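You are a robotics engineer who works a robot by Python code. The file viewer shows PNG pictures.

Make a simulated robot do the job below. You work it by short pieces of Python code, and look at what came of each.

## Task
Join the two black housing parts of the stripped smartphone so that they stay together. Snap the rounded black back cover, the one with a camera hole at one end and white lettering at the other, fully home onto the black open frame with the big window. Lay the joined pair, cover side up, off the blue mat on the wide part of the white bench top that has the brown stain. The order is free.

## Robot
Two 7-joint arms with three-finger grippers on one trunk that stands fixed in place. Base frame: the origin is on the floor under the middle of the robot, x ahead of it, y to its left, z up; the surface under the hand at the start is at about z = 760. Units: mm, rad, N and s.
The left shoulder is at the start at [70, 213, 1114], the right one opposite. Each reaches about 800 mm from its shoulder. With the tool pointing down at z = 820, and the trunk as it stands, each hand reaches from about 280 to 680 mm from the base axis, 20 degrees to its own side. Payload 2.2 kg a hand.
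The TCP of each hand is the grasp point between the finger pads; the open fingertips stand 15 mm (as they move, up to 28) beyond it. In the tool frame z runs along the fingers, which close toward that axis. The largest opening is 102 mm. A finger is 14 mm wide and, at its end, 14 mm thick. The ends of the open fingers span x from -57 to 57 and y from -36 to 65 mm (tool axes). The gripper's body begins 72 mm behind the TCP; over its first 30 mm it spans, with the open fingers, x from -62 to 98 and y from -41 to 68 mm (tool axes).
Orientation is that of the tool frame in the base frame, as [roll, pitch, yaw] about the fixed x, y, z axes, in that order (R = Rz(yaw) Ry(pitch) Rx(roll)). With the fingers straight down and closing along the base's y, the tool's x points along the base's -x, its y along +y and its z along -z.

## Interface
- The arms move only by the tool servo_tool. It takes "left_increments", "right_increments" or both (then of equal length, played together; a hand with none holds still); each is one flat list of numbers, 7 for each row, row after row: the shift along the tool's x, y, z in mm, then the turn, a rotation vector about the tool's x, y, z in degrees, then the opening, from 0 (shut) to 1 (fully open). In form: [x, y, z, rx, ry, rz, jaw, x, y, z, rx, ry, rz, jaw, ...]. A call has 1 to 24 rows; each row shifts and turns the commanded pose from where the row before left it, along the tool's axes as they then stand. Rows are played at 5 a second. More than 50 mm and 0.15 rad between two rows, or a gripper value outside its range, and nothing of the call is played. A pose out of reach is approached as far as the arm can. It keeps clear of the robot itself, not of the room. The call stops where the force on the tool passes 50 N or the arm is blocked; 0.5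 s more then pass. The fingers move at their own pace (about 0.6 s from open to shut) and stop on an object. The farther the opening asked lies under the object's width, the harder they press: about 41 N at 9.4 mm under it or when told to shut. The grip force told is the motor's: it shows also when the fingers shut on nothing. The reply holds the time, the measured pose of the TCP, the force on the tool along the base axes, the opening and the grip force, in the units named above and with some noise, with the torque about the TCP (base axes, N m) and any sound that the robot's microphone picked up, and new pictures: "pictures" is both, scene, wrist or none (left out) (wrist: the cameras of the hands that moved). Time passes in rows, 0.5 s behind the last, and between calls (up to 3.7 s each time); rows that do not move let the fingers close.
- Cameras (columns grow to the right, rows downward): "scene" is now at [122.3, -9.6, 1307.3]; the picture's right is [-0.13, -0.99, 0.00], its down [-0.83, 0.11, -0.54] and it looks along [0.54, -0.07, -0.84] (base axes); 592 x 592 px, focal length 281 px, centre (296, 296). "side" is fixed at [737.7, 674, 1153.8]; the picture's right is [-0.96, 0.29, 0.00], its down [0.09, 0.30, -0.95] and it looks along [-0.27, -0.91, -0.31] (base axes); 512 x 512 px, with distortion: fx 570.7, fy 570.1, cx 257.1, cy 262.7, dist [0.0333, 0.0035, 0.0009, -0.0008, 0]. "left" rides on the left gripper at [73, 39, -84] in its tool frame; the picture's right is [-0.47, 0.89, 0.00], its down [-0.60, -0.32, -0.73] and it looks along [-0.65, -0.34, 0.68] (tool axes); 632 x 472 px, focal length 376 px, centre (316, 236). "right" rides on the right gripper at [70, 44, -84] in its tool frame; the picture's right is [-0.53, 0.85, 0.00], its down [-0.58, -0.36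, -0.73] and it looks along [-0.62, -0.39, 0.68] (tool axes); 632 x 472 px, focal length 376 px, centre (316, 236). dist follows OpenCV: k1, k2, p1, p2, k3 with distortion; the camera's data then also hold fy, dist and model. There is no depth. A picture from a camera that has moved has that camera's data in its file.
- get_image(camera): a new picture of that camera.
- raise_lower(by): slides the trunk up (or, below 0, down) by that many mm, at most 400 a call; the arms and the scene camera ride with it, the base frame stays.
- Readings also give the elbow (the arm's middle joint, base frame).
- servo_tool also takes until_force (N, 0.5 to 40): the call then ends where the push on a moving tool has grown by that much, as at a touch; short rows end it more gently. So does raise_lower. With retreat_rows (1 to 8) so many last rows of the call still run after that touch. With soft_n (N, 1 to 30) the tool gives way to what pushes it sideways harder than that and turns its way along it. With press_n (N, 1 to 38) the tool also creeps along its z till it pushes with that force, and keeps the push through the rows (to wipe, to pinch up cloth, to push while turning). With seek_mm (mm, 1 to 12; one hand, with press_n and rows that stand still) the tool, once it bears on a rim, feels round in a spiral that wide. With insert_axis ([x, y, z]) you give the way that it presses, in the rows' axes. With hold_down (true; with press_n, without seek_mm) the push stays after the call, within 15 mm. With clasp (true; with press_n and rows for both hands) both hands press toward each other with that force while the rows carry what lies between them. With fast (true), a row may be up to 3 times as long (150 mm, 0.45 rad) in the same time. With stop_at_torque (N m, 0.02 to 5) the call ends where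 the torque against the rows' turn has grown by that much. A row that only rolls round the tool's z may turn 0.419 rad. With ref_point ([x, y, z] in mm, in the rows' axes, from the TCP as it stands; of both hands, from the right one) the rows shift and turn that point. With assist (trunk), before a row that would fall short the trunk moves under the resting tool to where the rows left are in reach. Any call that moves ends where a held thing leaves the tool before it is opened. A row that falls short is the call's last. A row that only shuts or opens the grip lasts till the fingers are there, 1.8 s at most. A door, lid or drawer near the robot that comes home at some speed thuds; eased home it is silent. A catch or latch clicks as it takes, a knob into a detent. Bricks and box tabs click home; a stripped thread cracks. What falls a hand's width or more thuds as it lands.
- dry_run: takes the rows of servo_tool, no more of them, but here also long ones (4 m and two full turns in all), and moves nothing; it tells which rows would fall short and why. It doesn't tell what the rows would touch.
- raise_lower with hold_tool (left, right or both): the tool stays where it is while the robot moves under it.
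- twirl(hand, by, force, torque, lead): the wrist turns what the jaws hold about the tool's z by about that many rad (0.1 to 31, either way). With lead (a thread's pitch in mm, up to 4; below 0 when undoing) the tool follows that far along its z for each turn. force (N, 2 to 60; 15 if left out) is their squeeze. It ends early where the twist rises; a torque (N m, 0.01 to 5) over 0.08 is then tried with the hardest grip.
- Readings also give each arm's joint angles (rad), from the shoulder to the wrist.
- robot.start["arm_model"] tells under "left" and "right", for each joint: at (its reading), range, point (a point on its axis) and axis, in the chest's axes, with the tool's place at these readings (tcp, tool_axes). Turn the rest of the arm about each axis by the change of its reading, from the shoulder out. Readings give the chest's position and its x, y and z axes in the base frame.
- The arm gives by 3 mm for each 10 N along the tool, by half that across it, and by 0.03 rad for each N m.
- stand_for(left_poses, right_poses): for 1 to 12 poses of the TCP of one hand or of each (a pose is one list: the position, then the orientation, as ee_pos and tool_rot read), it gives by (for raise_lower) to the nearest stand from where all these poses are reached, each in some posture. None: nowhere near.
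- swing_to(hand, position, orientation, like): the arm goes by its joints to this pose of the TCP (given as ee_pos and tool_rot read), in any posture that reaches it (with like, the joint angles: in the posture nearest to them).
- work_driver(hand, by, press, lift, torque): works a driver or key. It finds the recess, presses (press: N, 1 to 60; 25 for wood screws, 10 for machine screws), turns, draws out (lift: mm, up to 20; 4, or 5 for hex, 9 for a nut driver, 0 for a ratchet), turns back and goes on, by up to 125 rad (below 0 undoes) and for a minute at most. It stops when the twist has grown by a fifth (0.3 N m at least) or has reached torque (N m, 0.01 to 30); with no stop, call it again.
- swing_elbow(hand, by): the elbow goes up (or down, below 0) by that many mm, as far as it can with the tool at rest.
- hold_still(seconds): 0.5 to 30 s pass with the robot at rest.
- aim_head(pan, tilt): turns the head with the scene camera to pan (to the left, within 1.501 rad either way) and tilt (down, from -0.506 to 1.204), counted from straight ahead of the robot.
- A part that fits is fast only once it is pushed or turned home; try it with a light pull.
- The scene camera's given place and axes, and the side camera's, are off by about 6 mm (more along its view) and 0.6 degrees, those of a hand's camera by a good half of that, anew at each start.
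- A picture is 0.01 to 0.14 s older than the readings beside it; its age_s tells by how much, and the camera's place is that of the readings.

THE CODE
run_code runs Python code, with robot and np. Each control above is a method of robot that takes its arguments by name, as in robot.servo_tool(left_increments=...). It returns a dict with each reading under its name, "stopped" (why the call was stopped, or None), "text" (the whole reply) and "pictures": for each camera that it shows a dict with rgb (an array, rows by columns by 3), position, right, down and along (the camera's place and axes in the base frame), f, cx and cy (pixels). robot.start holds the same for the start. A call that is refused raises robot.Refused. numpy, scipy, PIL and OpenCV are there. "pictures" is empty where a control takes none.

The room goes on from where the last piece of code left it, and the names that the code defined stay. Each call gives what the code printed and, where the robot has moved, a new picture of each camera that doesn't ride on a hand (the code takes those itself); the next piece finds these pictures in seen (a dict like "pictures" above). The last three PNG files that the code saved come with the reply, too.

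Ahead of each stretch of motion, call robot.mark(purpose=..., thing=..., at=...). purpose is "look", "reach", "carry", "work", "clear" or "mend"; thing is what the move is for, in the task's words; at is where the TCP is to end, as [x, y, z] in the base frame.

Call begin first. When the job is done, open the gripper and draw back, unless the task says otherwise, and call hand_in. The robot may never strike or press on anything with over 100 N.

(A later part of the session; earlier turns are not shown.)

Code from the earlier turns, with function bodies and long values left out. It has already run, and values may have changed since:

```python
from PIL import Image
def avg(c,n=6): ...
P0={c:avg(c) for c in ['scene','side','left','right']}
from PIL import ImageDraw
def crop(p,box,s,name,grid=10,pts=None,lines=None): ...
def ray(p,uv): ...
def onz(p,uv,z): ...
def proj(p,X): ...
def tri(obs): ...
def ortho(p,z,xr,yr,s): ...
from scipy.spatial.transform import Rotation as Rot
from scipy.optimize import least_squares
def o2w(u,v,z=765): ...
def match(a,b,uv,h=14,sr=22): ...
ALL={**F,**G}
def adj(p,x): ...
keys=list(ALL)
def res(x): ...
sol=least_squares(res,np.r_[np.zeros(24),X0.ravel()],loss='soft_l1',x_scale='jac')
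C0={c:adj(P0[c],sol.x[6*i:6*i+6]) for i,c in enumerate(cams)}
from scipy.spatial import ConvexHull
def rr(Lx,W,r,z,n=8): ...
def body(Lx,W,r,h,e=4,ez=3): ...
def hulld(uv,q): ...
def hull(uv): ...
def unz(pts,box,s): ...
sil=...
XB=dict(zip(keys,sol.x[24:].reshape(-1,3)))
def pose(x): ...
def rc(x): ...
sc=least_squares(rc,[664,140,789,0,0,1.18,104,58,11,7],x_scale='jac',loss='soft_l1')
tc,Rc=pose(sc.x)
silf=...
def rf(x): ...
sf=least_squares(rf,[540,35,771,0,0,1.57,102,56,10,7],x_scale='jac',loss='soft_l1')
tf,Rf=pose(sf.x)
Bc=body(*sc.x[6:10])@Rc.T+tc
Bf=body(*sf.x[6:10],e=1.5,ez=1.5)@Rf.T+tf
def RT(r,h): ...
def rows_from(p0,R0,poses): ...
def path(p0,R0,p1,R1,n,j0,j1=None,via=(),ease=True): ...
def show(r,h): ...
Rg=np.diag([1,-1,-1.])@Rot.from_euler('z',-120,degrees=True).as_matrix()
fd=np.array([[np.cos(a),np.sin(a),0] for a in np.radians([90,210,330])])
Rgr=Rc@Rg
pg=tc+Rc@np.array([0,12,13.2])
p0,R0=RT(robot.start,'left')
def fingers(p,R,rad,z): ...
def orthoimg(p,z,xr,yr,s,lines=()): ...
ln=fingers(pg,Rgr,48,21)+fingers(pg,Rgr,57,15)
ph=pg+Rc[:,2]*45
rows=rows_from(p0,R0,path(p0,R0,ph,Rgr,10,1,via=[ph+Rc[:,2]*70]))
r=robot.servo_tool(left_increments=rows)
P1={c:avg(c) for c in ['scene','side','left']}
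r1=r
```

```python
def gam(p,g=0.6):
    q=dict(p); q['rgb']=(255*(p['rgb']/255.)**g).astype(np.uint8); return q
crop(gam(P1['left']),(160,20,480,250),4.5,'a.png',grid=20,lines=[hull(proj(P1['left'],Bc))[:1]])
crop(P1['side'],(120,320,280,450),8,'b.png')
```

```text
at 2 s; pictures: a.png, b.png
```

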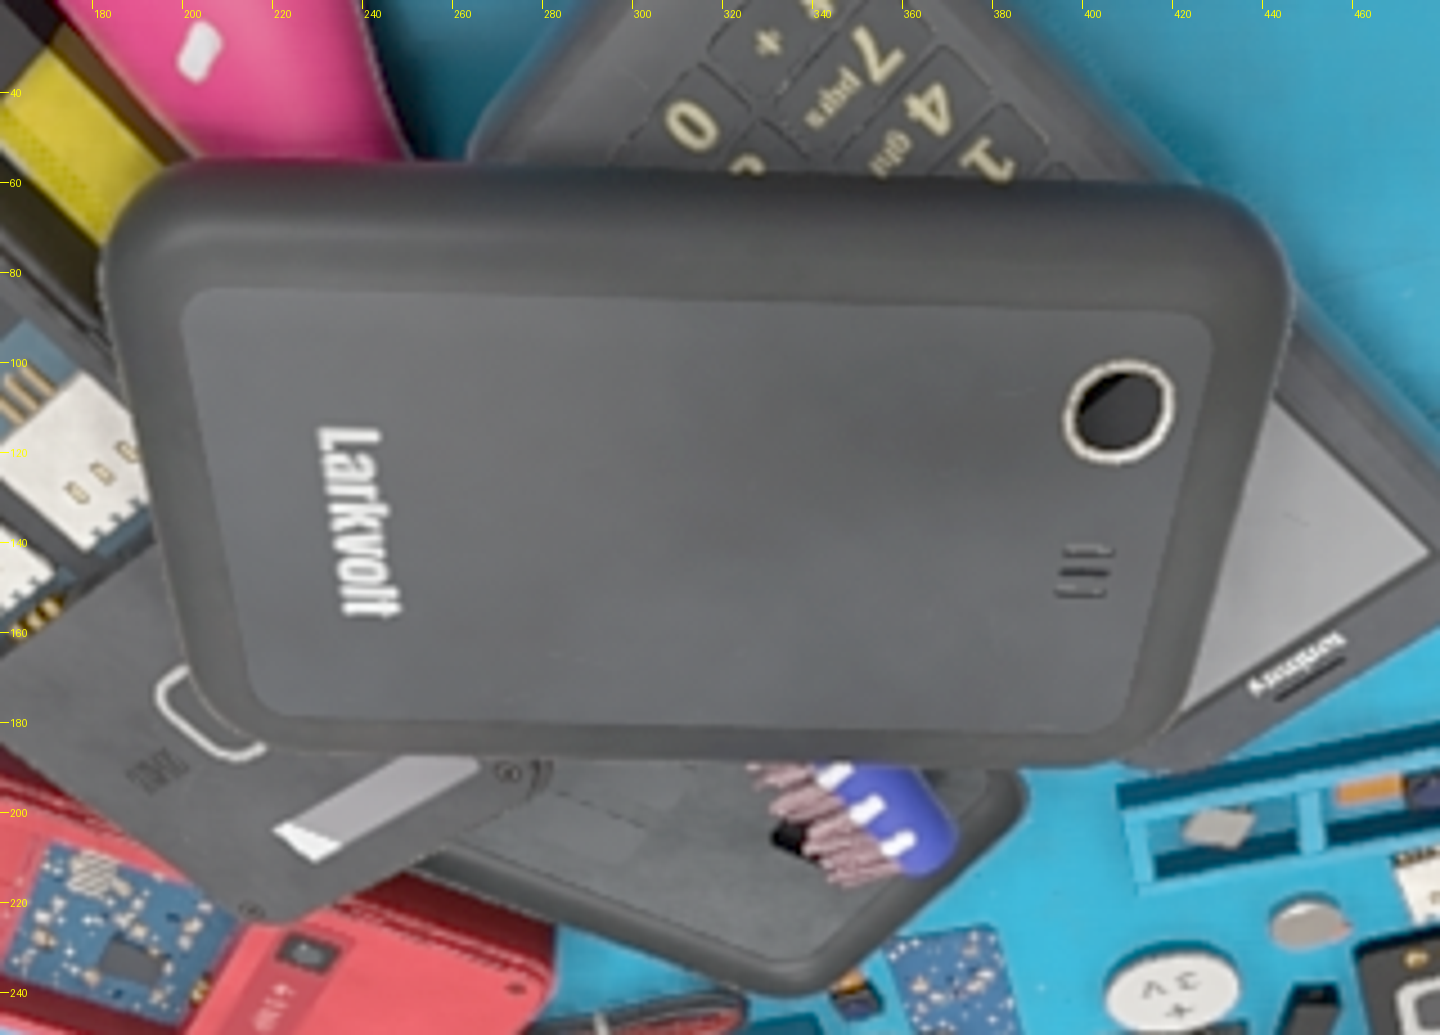

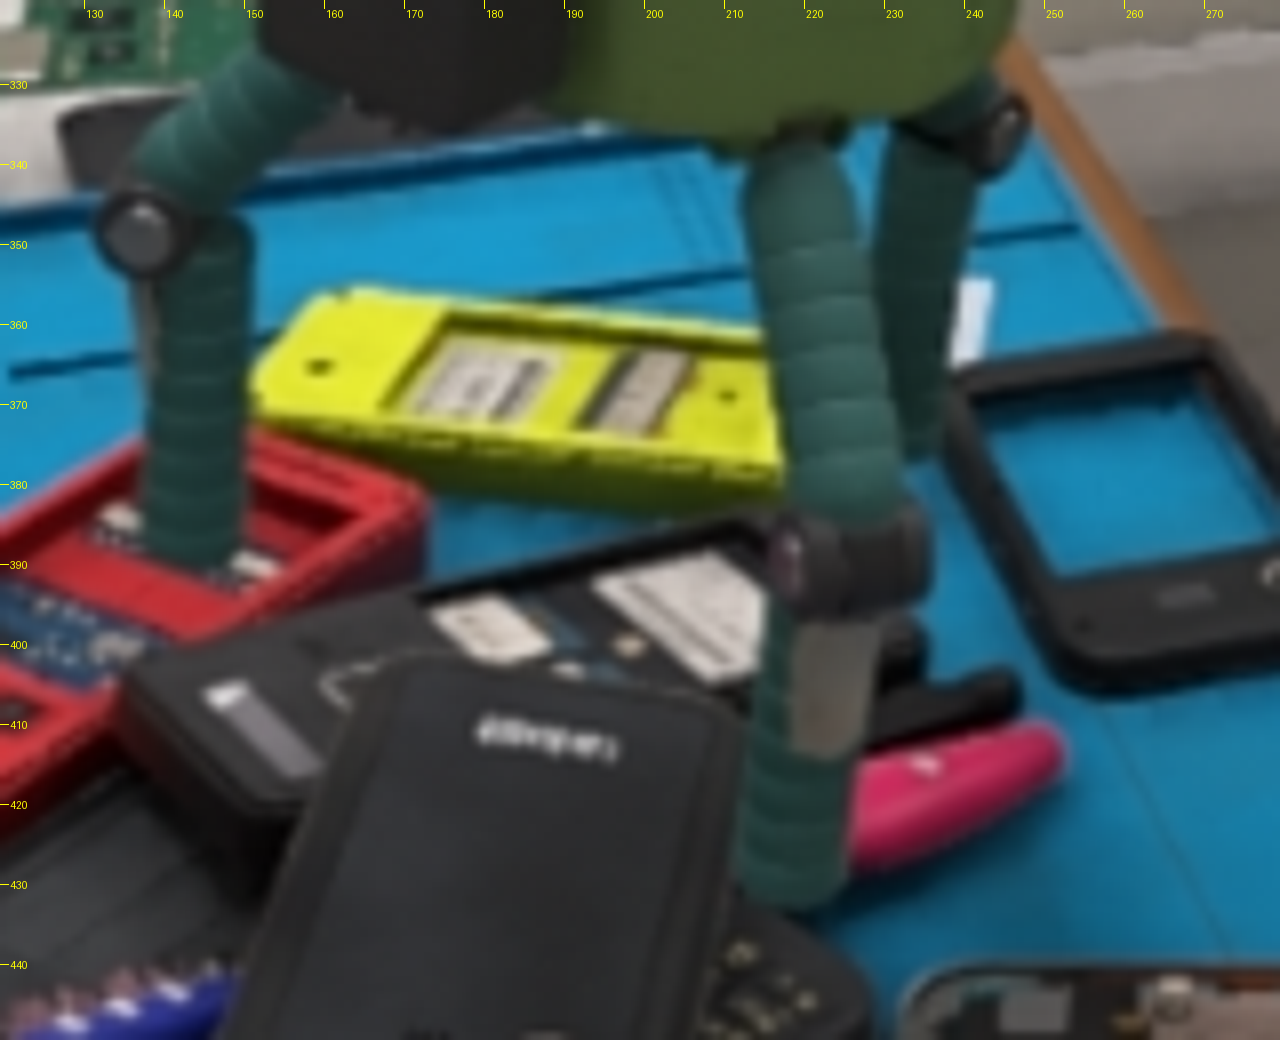

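```python
def proj(p,X):
    X=np.atleast_2d(X).astype(float)-p['position']
    z=X@p['along']; x=X@p['right']/z; y=X@p['down']/z
    if 'dist' in p:
        k1,k2,p1,p2,k3=p['dist']; r2=x*x+y*y; g=1+k1*r2+k2*r2*r2
        x,y=x*g+2*p1*x*y+p2*(r2+2*x*x),y*g+p1*(r2+2*y*y)+2*p2*x*y
    return np.stack([p['cx']+p['f']*x,p['cy']+p.get('fy',p['f'])*y],1)
u1=lambda q:unz(q,(160,20),4.5); u0=lambda q:unz(q,(200,30),5); us=lambda q:unz(q,(120,350),6); uf=lambda q:unz(q,(0,0),2.2)
A={k:dict(v) for k,v in ALL.items()}
for k,q in dict(c_hole=(1119,412),c_spk=(1085,572),c_let=(361,528),mark=(306,842)).items(): A[k]['L1']=u1(q)
for k,a,b,c in [('coin',(1172,988),(1071,789),None),('k0',(692,125),(693,286),(556,536)),('scr',(1432,551),(1118,443),(234,817)),('rcam',(307,951),(514,816),None),('rhole',(516,989),(556,939),None),('grey',(1218,827),(1065,653),None),('scoin',(1307,922),(1144,720),None),('yel',(52,48),(399,298),None)]:
    A[k]={'L1':u1(a),'left':u0(b)}
    if c: A[k]['side']=us(c)
A['kst']={'L1':uf((751,45)),'left':u0((743,220)),'side':us((606,570))}
A['dirt']={'L1':uf((1129,38)),'left':u0((1113,154))}
A['r2']={'L1':uf((1362,96)),'left':uf((1032,140))}
for k in ['f_w1','f_w2','f_w3']: A.pop(k)
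sil['L1']=u1([(230,157),(400,160),(600,167),(850,175),(1100,181),(1180,184),(1240,200),(1280,245),(1293,300),(1275,395),(1235,540),(1195,675),(1165,735),(1100,764),(950,765),(700,760),(420,754),(300,750),(230,725),(192,670),(155,520),(130,410),(105,310),(101,260),(125,205),(170,168)])
sil.pop('scene',None)
panel={'L1':u1([(250,288),(600,296),(900,304),(1150,312),(1209,370),(1170,530),(1135,685),(1060,732),(700,724),(320,716),(243,660),(215,500),(185,345)])}
fsil={2:uf([(215,165),(150,245),(250,134),(280,132),(320,148),(343,180),(347,205),(325,262),(270,350),(215,437),(185,485)]),
0:uf([(1105,275),(1160,355),(1215,435),(1270,510),(1097,240),(1110,205),(1150,175),(1190,168),(1225,188),(1290,255),(1330,300)]),
1:uf([(661,650),(659,750),(656,870),(698,619),(735,650),(738,750),(742,870)])}
aa=np.linspace(0,2*np.pi,40,endpoint=False); circ=np.stack([np.cos(aa),np.sin(aa),0*aa],1)
def fbody(i,rad,z,fr=7,ch=1.2): return np.vstack([circ*fr+[0,0,z-44],circ*fr+[0,0,z-ch],circ*(fr-ch)+[0,0,z]])+fd[i]*rad
def intool(p,pt,Rt):
    q=dict(p); q['position']=Rt.T@(p['position']-pt)
    for k in ['right','down','along']: q[k]=Rt.T@p[k]
    return q
def outtool(m,pt,Rt,rgb=None):
    q=dict(m); q['position']=Rt@m['position']+pt
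    for k in ['right','down','along']: q[k]=Rt@m[k]
    if rgb is not None: q['rgb']=rgb
    return q
def axes(p): return np.stack([p['right'],p['down'],p['along']],1)
ML=intool(P0['left'],*RT(robot.start,'left')); MR=intool(P0['right'],*RT(robot.start,'right'))
print(ML['position'],intool(P1['left'],*RT(r1,'left'))['position'])
def toolof(p,M):
    R=Rot.from_matrix(axes(p)@axes(M).T).as_matrix(); return p['position']-R@M['position'],R
T0=toolof(P0['left'],ML);T1=toolof(P1['left'],ML);TR=toolof(P0['right'],MR)
keys=list(A); 
Cq=dict(C0); Cq['L1']=P1['left']
X0=np.array([tri([(Cq[c],np.array(uv)) for c,uv in A[k].items()])[0] for k in keys])
def pert(T,x): return T[0]+x[:3],Rot.from_rotvec(x[3:]).as_matrix()@T[1]
def build(x):
    ml=adj(ML,x[12:18]); mr=adj(MR,x[18:24]); t0=pert(T0,x[24:30]); t1=pert(T1,x[30:36])
    return {'scene':adj(P0['scene'],x[:6]),'side':adj(P0['side'],x[6:12]),'left':outtool(ml,*t0),'L1':outtool(ml,*t1,P1['left']['rgb']),'right':outtool(mr,*TR)},ml,mr,t0,t1
sfs0={1:unz([(251,750),(312,750),(282,779),(305,570)],(170,60),4.5),0:unz([(607,845),(677,845),(642,873)],(170,60),4.5),2:unz([(736,725),(706,745),(745,570)],(170,60),4.5)}
sfs1={1:unz([(143,520),(246,500),(195,572),(255,260)],(120,320),8),0:unz([(736,850),(850,850),(790,912),(762,630)],(120,320),8)}
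def res(x,split=False):
    C,ml,mr,t0,t1=build(x); X=x[53:].reshape(-1,3); r={}
    r['pts']=np.concatenate([(proj(C[c],Xk)[0]-uv)/0.5 for k,Xk in zip(keys,X) for c,uv in A[k].items()])
    r['prior']=x[:36]/np.repeat([4,.007,4,.007,2.5,.004,2.5,.004,.4,.0015,.4,.0015],3)
    rad,z,fr=x[36:39]
    r['fp']=np.array([(rad-57.5)/.7,(z-15.3)/.5,(fr-7)/.3])
    r['fing']=np.concatenate([hulld(proj(ml,fbody(i,rad,z,fr)),fsil[i])/1. for i in fsil])
    r['sf']=np.concatenate([hulld(proj(C['side'],fbody(i,rad,z,fr)@t[1].T+t[0]),s[i])/.6 for t,s in((t0,sfs0),(t1,sfs1)) for i in s])
    t,R=pose(x[39:45]); B=body(*x[45:51])@R.T+t
    r['sil']=np.concatenate([hulld(proj(C[c],B),sil[c])/.6 for c in sil])
    r['pan']=hulld(proj(C['L1'],rr(x[51],x[52],4,0)@R.T+t),panel['L1'])/.5
    r['pl']=np.array([(X[keys.index(k)]-t)@R[:,2]/.3 for k in ['c_hole','c_let','c_spk']]+[(x[49]-4)/1.5,(x[50]-4)/1.5])
    return r if split else np.concatenate(list(r.values()))
x0=np.r_[np.zeros(36),57.5,15,7,sc.x,4,3,91,46,X0.ravel()]
s2=least_squares(res,x0,loss='soft_l1',x_scale='jac',max_nfev=40); x=s2.x
np.set_printoptions(suppress=True,linewidth=160)
print(x[:36].reshape(6,6).round(4)); print(x[36:53].round(3),np.degrees(x[42:45]))
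print({k:round(float(np.sqrt(np.mean(v**2))),2) for k,v in res(x,True).items()})
sd=np.sqrt(np.diag(np.linalg.inv(s2.jac.T@s2.jac))); print(sd[36:53].round(3))
C1,ml,mr,t0,t1=build(x); XB=dict(zip(keys,x[53:].reshape(-1,3)))
tc,Rc=pose(x[39:45]); shape=x[45:51].copy(); pan=x[51:53].copy()
for k in keys: print(k,XB[k].round(1),((XB[k]-tc)@Rc).round(1))
```

```text
[ 71.25493077  37.76330242 -84.99369289] [ 73.65182232  39.26077748 -84.11932252]
[[-7.3879 -6.5535  0.3146  0.0002  0.0044 -0.0039]
 [-0.3422  0.0969 -3.0299  0.0014  0.0044  0.0032]
 [-4.5002 -5.2354  6.692   0.0017  0.0028  0.002 ]
 [-1.6738 -0.3907  6.6291  0.0009  0.0017 -0.0044]
 [-0.078   0.071  -0.0066 -0.0003 -0.0003 -0.0003]
 [ 0.0811 -0.027   0.0896  0.0002  0.0001 -0.0004]]
[ 58.279  15.078   6.744 661.256 137.538 787.499  -0.145   0.02    1.217 103.429  58.834  11.102   8.146   5.064   4.912  88.244  44.175] [-8.30986771  1.14540274 69.75096791]
{'pts': 2.05, 'prior': 0.96, 'fp': 0.85, 'fing': 1.17, 'sf': 0.64, 'sil': 0.68, 'pan': 0.74, 'pl': 0.46}
[0.259 0.564 0.073 0.533 0.452 0.845 0.012 0.005 0.004 0.556 0.479 0.488 0.527 1.116 0.739 0.447 0.409]
c_hole [662.  176.6 784.8] [37.  13.  -0.1]
c_let [650.6 108.3 788.2] [-31.1  -0.2   0.1]
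c_spk [677.  171.2 787.2] [37.  -3.2 -0.1]
f_ring [524.8  67.6 771.1] [-112.5  105.4   -3.4]
f_spk [542.5  67.4 770.3] [-106.5   89.1   -6.5]
mark [692.6  78.1 784.6] [-44.9 -48.9 -10.9]
pad [630.4  63.4 773.9] [-79.9   5.5 -14.5]
spool [ 802.4 -396.3  786.1] [-451.9 -312.3  -56.2]
g0 [783.3 169.9 763.5] [ 73.1 -98.9 -37.2]
g1 [800.4 208.4 761.1] [ 115.1 -101.4  -39.2]
g2 [797.3  91.6 764. ] [   4.4 -138.7  -43.9]
g6 [777.6 -38.9 769.5] [-124.9 -165.5  -44.9]
g7 [ 776.5 -122.5  767.5] [-203.6 -192.6  -52.4]
g8 [ 727.9 -285.4  762.3] [-373.1 -202.   -62.5]
g9 [ 731.  -322.9  762.1] [-407.2 -217.6  -65.7]
g10 [ 781.9 -309.1  763.8] [-376.7 -260.5  -69.6]
g11 [ 781.1 -260.8  764.4] [-331.7 -243.4  -65.6]
g12 [ 777.7 -215.4  764.9] [-290.3 -224.9  -61.6]
g13 [ 645.2 -229.5  761.2] [-349.3 -106.   -49.2]
g15 [ 588.3 -367.1  764. ] [-498.2 -100.3  -48.5]
g16 [ 599.8 -209.6  762.6] [-346.4  -57.3  -40.5]
g18 [ 707.1 -344.3  761.1] [-435.5 -202.5  -65. ]
g19 [553.2 -46.4 763.9] [-209.4   41.3  -22.1]
g20 [525.  125.5 762.3] [-57.9 126.2  -8.2]
g21 [ 548.1 -205.9  761.6] [-360.8   -7.8  -34.6]
coin [786.4 170.7 760.4] [  74.9 -101.1  -40.6]
k0 [631.  147.3 775.2] [-1.1 33.2 -7.6]
scr [696.2 204.8 774.4] [ 75.5  -7.7 -12.8]
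rcam [723.2  58.9 774.7] [-52.  -82.4 -26.1]
rhole [836.5  31.8 697.8] [ -36.8 -185.8 -118.6]
grey [747.  180.7 763.2] [ 70.7 -61.5 -32.1]
scoin [773.9 191.  761.5] [ 89.6 -82.8 -36.6]
yel [610.4  98.7 771.6] [-53.7  36.4 -11.8]
kst [624.8 159.6 775.3] [ 8.3 43.2 -5.8]
dirt [650.6 220.1 760.1] [ 74.3  41.9 -20.1]
r2 [665.9 253.9 771.6] [111.1  37.5  -8.3]
at 2 s; pictures: none, as the robot has not moved
```

```python
A.pop('rhole'); keys=list(A)
ML=intool(P1['left'],*RT(r1,'left')); T0=toolof(P0['left'],ML);T1=toolof(P1['left'],ML)
x0=np.r_[x[:53],np.array([XB[k] for k in keys]).ravel()]
s2=least_squares(res,x0,loss='soft_l1',x_scale='jac',max_nfev=80); x=s2.x
print(x[:36].reshape(6,6).round(4)); print(x[36:53].round(3),np.degrees(x[42:45]))
print({k:round(float(np.sqrt(np.mean(v**2))),2) for k,v in res(x,True).items()})
C1,ml,mr,t0,t1=build(x); XB=dict(zip(keys,x[53:].reshape(-1,3)))
tc,Rc=pose(x[39:45]); shape=x[45:51].copy(); pan=x[51:53].copy()
for k in keys:
    if k[0]!='g' or k in('g19','g20','g21'): print(k,XB[k].round(1),((XB[k]-tc)@Rc).round(1))
print(ml['position'],res(x,True)['fing'].round(1))
Rgr=Rc@Rg; pg=tc+Rc@np.array([0,12.2,13.2])
print('step',t1[1].T@(pg-t1[0]),np.degrees(Rot.from_matrix(t1[1].T@Rgr).as_rotvec()))
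Bc=body(*shape)@Rc.T+tc
crop(gam(C1['L1']),(0,0,632,472),2.2,'a.png',grid=20,lines=[hull(proj(C1['L1'],Bc))]+[hull(proj(ml,fbody(i,*x[36:39]))) for i in range(3)]+[proj(C1['L1'],f) for f in fingers(pg,Rgr,48.5,21)+fingers(pg,Rgr,58,15)])
C1['side']['rgb']=P0['side']['rgb']
crop(gam(C1['side']),(120,380,260,490),9,'b.png',lines=[hull(proj(C1['side'],Bc))]+[proj(C1['side'],f) for f in fingers(pg,Rgr,48.5,21)])
print(tri([(C1['left'],u0((400,207))),(C1['side'],us((695,393)))]),tri([(C1['left'],u0((469,289))),(C1['side'],us((610,414))),(C1['L1'],u1((200,52)))]))
```

```text
[[-4.9351 -7.5827  0.2434  0.001   0.0039 -0.0044]
 [ 1.8586 -1.86   -2.0285  0.0022  0.0042  0.0028]
 [-6.6948 -6.8243  6.055   0.0003  0.0026  0.0022]
 [-3.6389 -0.8249  6.5593  0.0011  0.0011 -0.0038]
 [-0.0277  0.1836  0.0467 -0.0004 -0.0004 -0.0004]
 [-0.0109 -0.0975  0.0292  0.0003 -0.0001 -0.0001]]
[ 58.254  15.079   6.737 663.406 136.511 788.442  -0.145   0.019   1.217 103.352  58.778  11.087   8.155   5.057   4.912  88.18   44.136] [-8.30301402  1.06876794 69.7553003 ]
{'pts': 0.32, 'prior': 1.04, 'fp': 0.84, 'fing': 1.21, 'sf': 0.59, 'sil': 0.68, 'pan': 0.74, 'pl': 0.46}
c_hole [664.2 175.6 785.8] [37.  12.9 -0.1]
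c_let [652.8 107.3 789.1] [-31.1  -0.2   0.1]
c_spk [679.2 170.1 788.2] [37.  -3.2 -0.1]
f_ring [527.   66.7 771.9] [-112.4  105.4   -3.4]
f_spk [544.7  66.5 771.1] [-106.4   89.    -6.5]
mark [694.7  77.1 785.5] [-44.8 -48.9 -10.9]
pad [632.5  62.5 774.8] [-79.9   5.5 -14.5]
spool [ 804.2 -396.8  786.6] [-451.6 -311.8  -55.9]
g19 [555.4 -47.1 764.7] [-209.2   41.4  -21.9]
g20 [527.3 124.6 763.2] [-57.8 126.1  -8.2]
g21 [ 550.2 -206.4  762.3] [-360.4   -7.6  -34.4]
coin [788.3 169.7 761.6] [  74.8 -100.9  -40.5]
k0 [633.2 146.2 776.1] [-1.1 33.2 -7.7]
scr [698.3 203.8 775.4] [ 75.4  -7.7 -12.8]
rcam [725.3  58.  775.5] [-52.  -82.4 -26.1]
scoin [775.8 189.9 762.6] [ 89.5 -82.6 -36.4]
yel [612.6  97.7 772.5] [-53.7  36.3 -11.9]
kst [627.  158.6 776.3] [ 8.3 43.1 -5.9]
dirt [652.7 219.  761.3] [ 74.2  41.9 -19.9]
r2 [668.  252.7 772.9] [110.9  37.5  -8.2]
[ 66.95700224  32.43648691 -78.06437062] [-0.8 -3.6 -0.7 -0.1  1.5  0.3 -1.   0.7 -0.3 -1.5 -1.4  2.9  1.6  0.4 -2.   0.1  0.3 -0.6 -0.7  0.7  1.1  0.2  1.1  0.5  0.4  0.2  0.5  0.3  0.5]
step [ 1.39514564 -2.95722465 46.54955149] [ 0.47129209 -1.2027555  -0.7159145 ]
(array([597.33034423, 107.51190308, 775.36967996]), [array([-0. , -0.3]), array([-0.2, -0.1])]) (array([615.18745887, 110.88770802, 776.15305407]), [array([ 0.1, -0.2]), array([-0.3, -0.2]), array([-0.1, -0.7])])
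at 2 s; pictures: a.png, b.png
```

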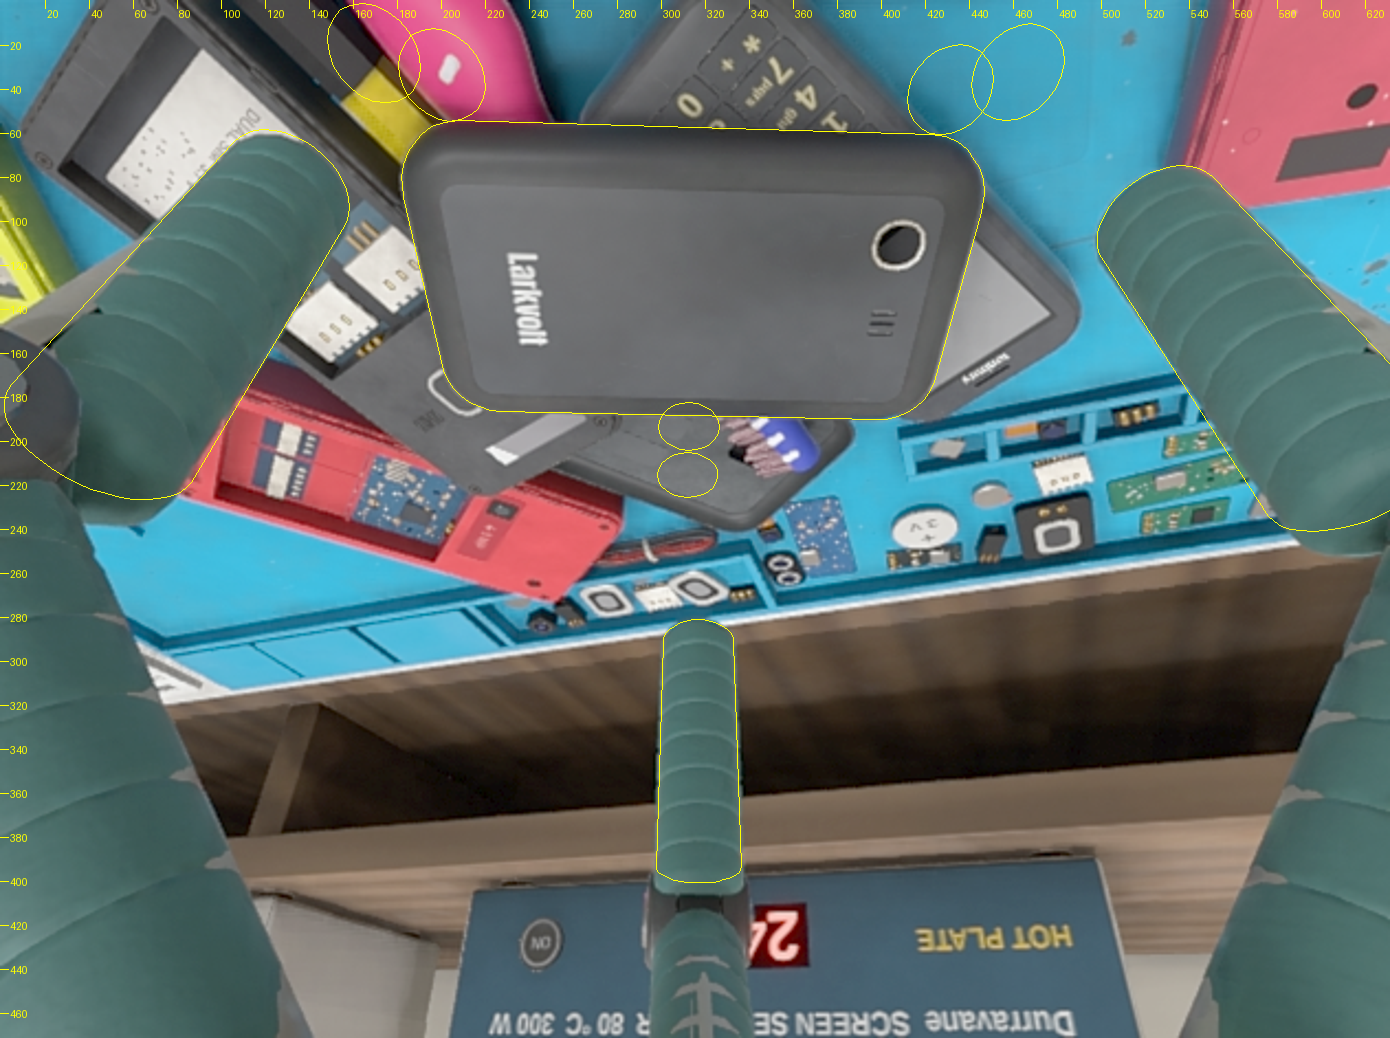

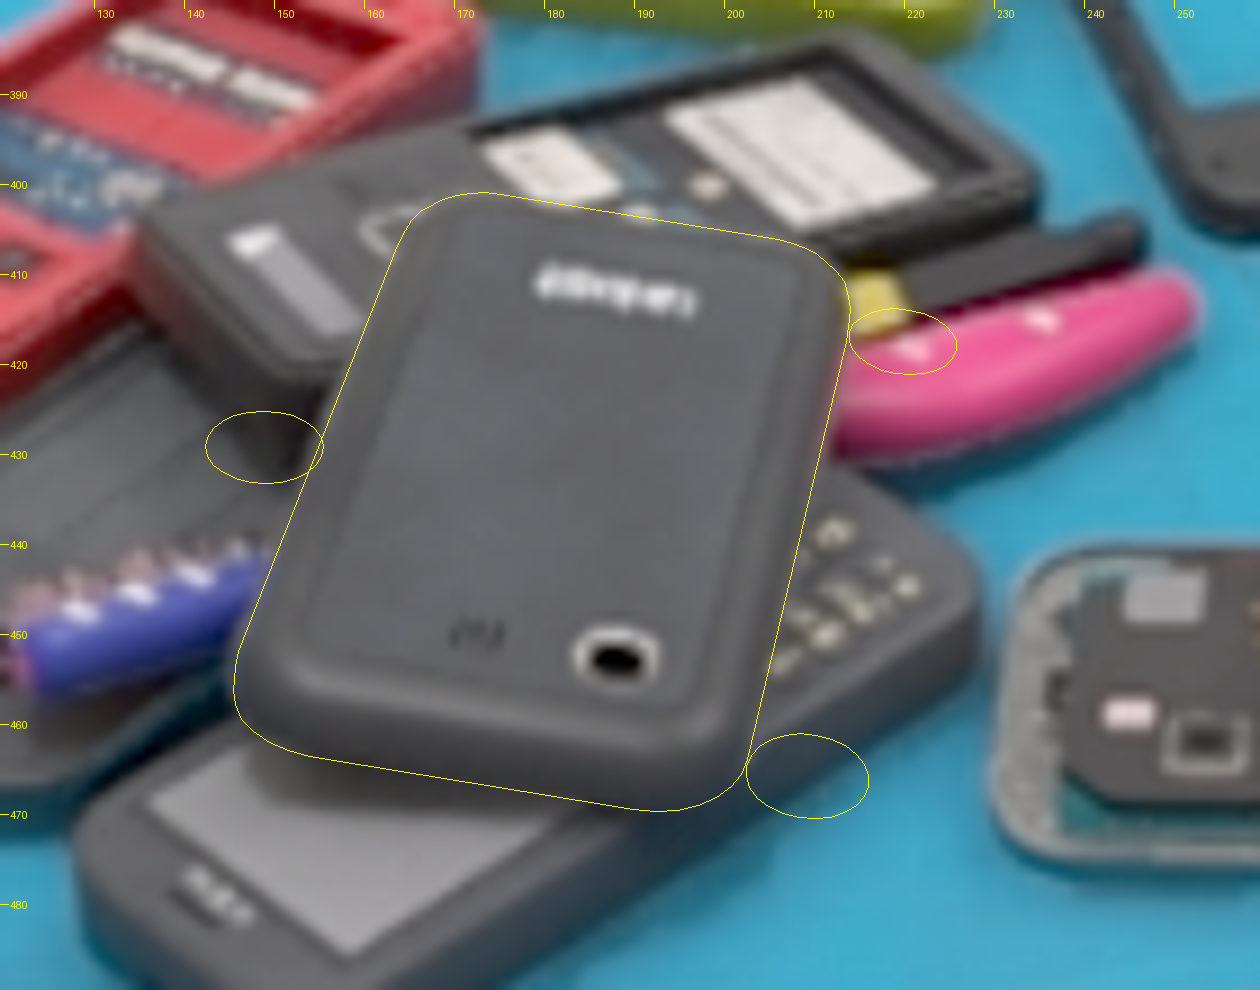

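```python
pa=pg+Rc[:,2]*7
r=robot.servo_tool(left_increments=rows_from(*t1,path(*t1,pa,Rgr,5,1,0.9))); show(r,'left'); r2=r
print(pa,Rot.from_matrix(Rgr).as_euler('xyz'))
P2={c:avg(c) for c in ['side','left']}
T2=toolof(P2['left'],ML); print(T2[0],Rot.from_matrix(T2[1]).as_euler('xyz'))
L2=outtool(ml,*T2,P2['left']['rgb'])
rad=58.25-(99.7-r['left_finger_gap'])/2
crop(gam(L2),(0,0,632,472),2.2,'a.png',grid=20,lines=[hull(proj(L2,Bc))]+[hull(proj(ml,fbody(i,rad,19,6.74))) for i in range(3)])
crop(gam(L2),(100,40,540,320),3.2,'b.png',grid=20)
SC=dict(C1['side']); SC['rgb']=P2['side']['rgb']
crop(gam(SC),(120,380,260,490),9,'c.png',lines=[hull(proj(SC,fbody(i,rad,19,6.74)@T2[1].T+T2[0])) for i in range(3)])
```

```text
{'stopped': None, 'time': 4.0, 'ee_pos': [650.0, 142.7, 806.4], 'tool_rot': [-3.054, 0.121, -2.969], 'ft_force': [0.1, 0.5, 1.0], 'moment': [0.03, 0.02, 0.02], 'finger_gap': 89.5, 'grip_force': 0.0, 'joint angles': [1.389, 0.248, -1.552, 0.73, -1.676, 1.274, -2.485], 'elbow': [364.2, 259.4, 1062.8], "left joints allow a turn about the tool's z of": [0.524, -5.411], 'chest position': [0.6, -1.3, 1113.6]}
[649.46051037 142.01655637 806.66493375] [-3.05253246  0.11597303 -2.96480305]
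[649.71675802 141.70532281 806.55874874] [-3.05603702  0.11903157 -2.96874763]
at 4 s; pictures: scene, side, a.png, b.png, c.png
```

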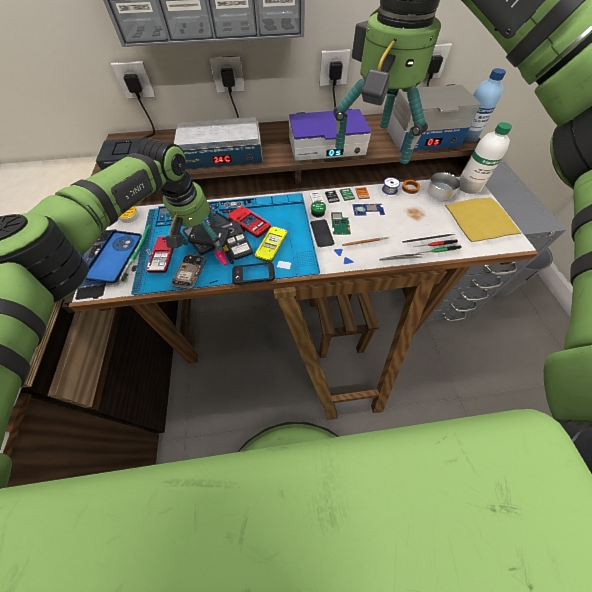

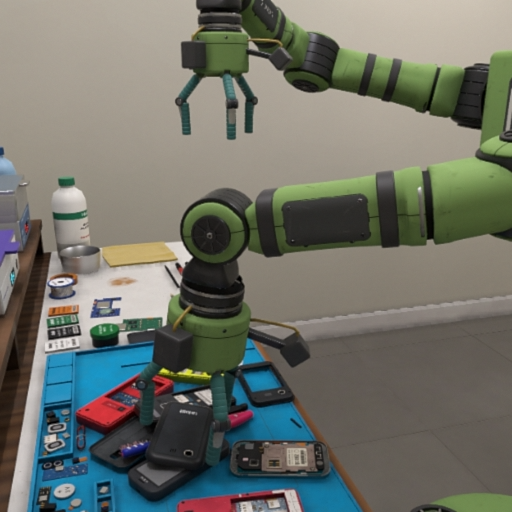

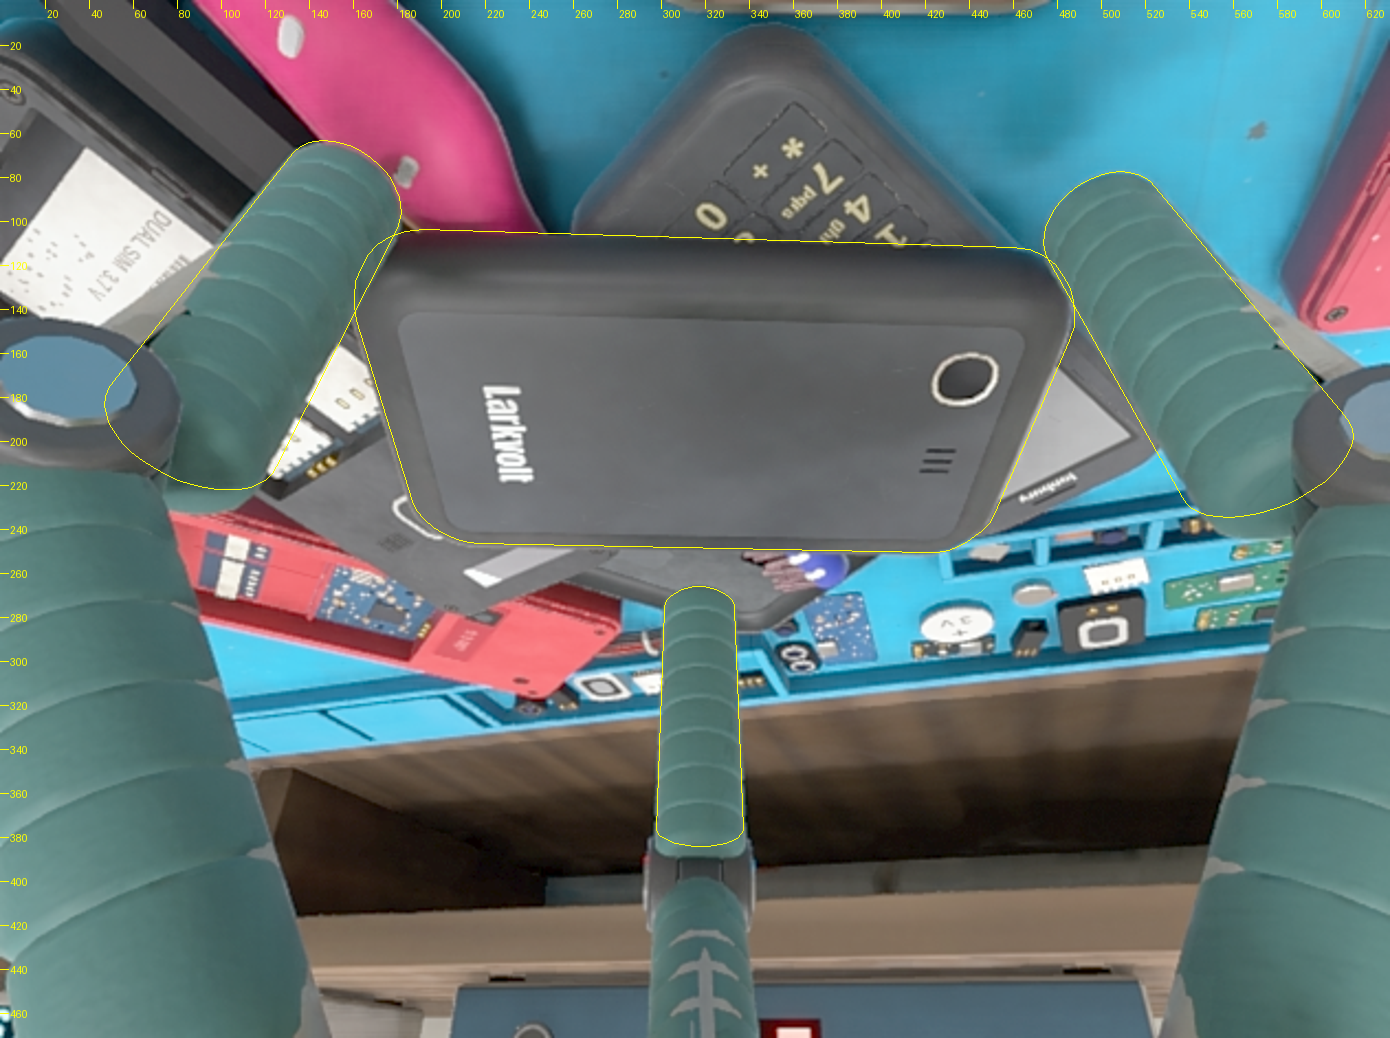

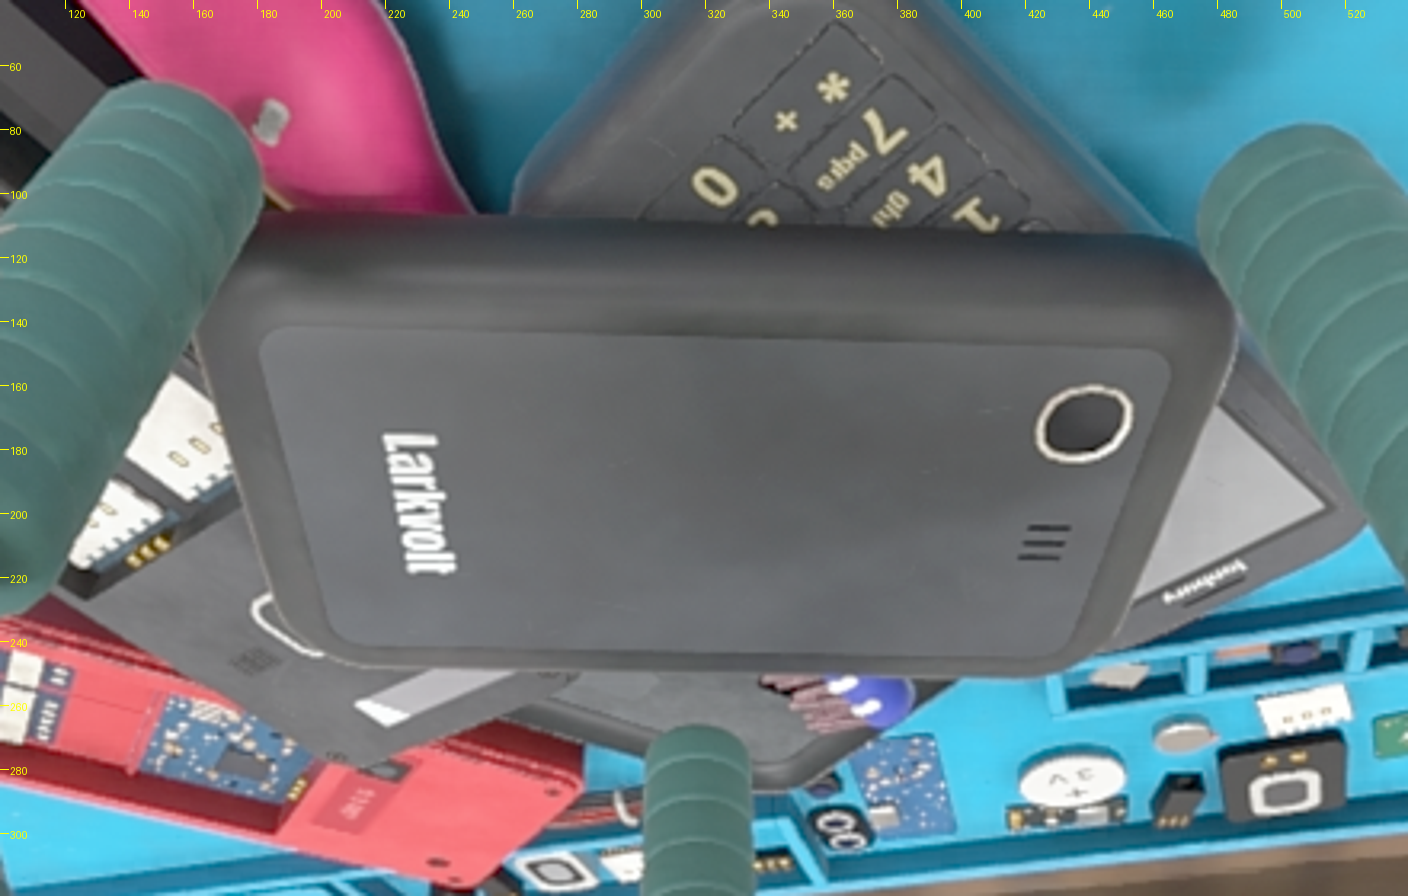

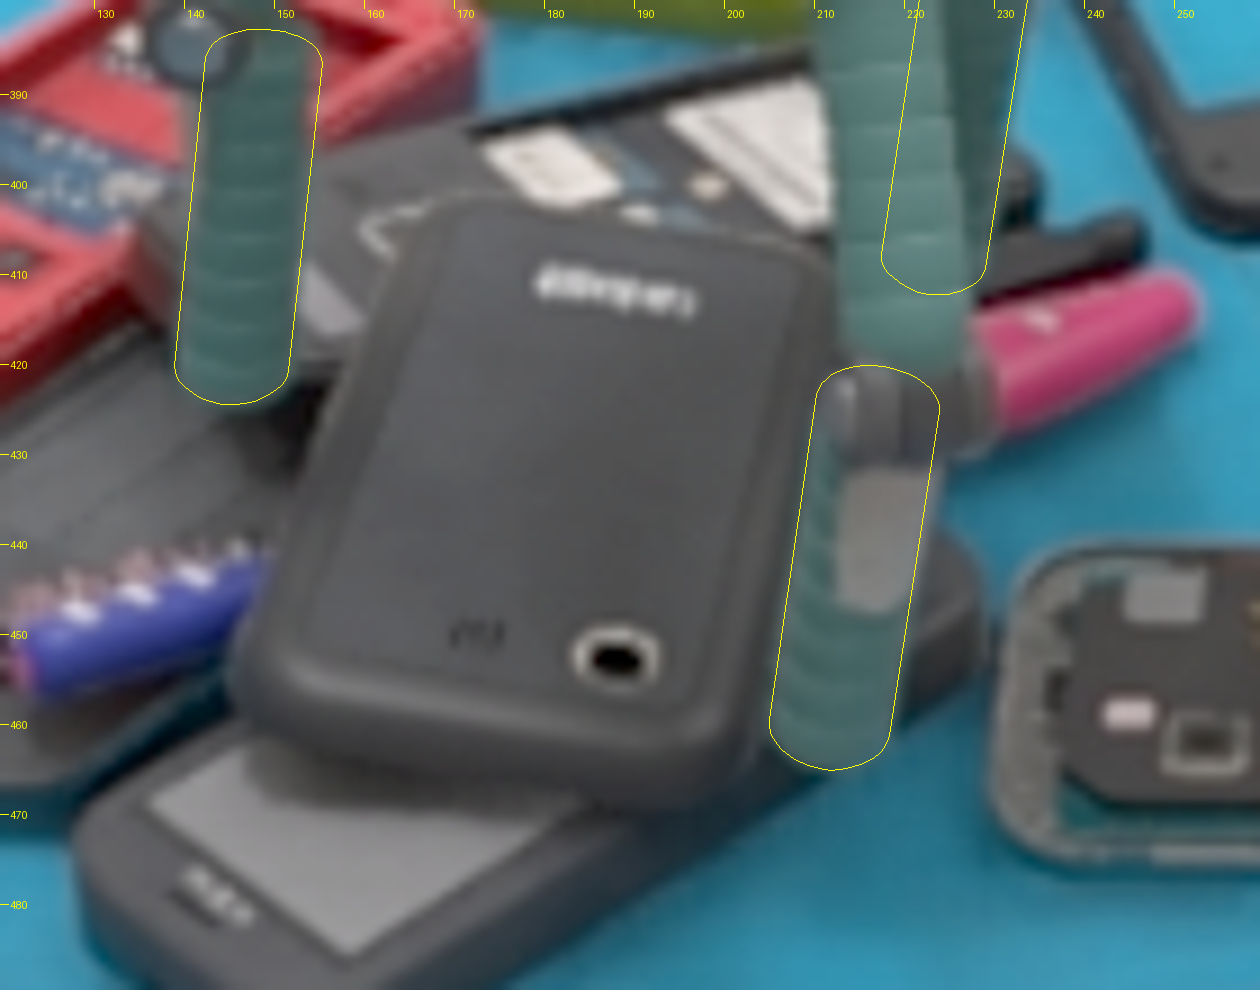

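```python
pg=tc+Rc@np.array([0,12.1,15.0])
print(T2[1].T@(pg-T2[0]))
ps=path(*T2,pg,Rgr,2,0.9)+[(pg,Rgr,0.84),(pg,Rgr,0.79),(pg,Rgr,0.73),(pg,Rgr,0.73)]
r=robot.servo_tool(left_increments=rows_from(*T2,ps)); show(r,'left'); r3=r
P3={c:avg(c) for c in ['side','left']}
T3=toolof(P3['left'],ML); print(pg,T3[0],Rot.from_matrix(T3[1]).as_euler('xyz'))
L3=outtool(ml,*T3,P3['left']['rgb'])
def frad(gap): return 58.25-(99.7-gap)/2
def fext(rad): return 28-52.2+np.sqrt(52.2**2-(rad-23.85)**2)
rad=frad(r['left_finger_gap'])
crop(gam(L3),(100,40,540,320),3.2,'a.png',grid=20,lines=[hull(proj(L3,Bc))]+[hull(proj(ml,fbody(i,rad,fext(rad),6.74))) for i in range(3)])
SC['rgb']=P3['side']['rgb']
crop(gam(SC),(120,380,260,490),9,'c.png',lines=[hull(proj(SC,Bc))])
```

```text
[0.11210911 0.27286962 5.04149364]
{'stopped': None, 'time': 6.2, 'ee_pos': [649.1, 142.9, 802.1], 'tool_rot': [-3.046, 0.119, -2.958], 'ft_force': [0.3, -0.1, 0.4], 'mean force': [0.37, 0.16, 0.36], 'moment': [0.03, 0.0, -0.03], 'finger_gap': 81.0, 'grip_force': 37.4, 'joint angles': [1.379, 0.246, -1.548, 0.719, -1.672, 1.262, -2.487], 'elbow': [361.1, 260.1, 1056.3], "left joints allow a turn about the tool's z of": [0.524, -5.411], 'chest position': [0.5, -1.3, 1113.6]}
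[650.22476529 141.63267976 801.53477263] [650.25117343 141.90356658 801.08189173] [-3.0450048   0.11795458 -2.95877516]
at 6 s; pictures: scene, side, a.png, c.png
```

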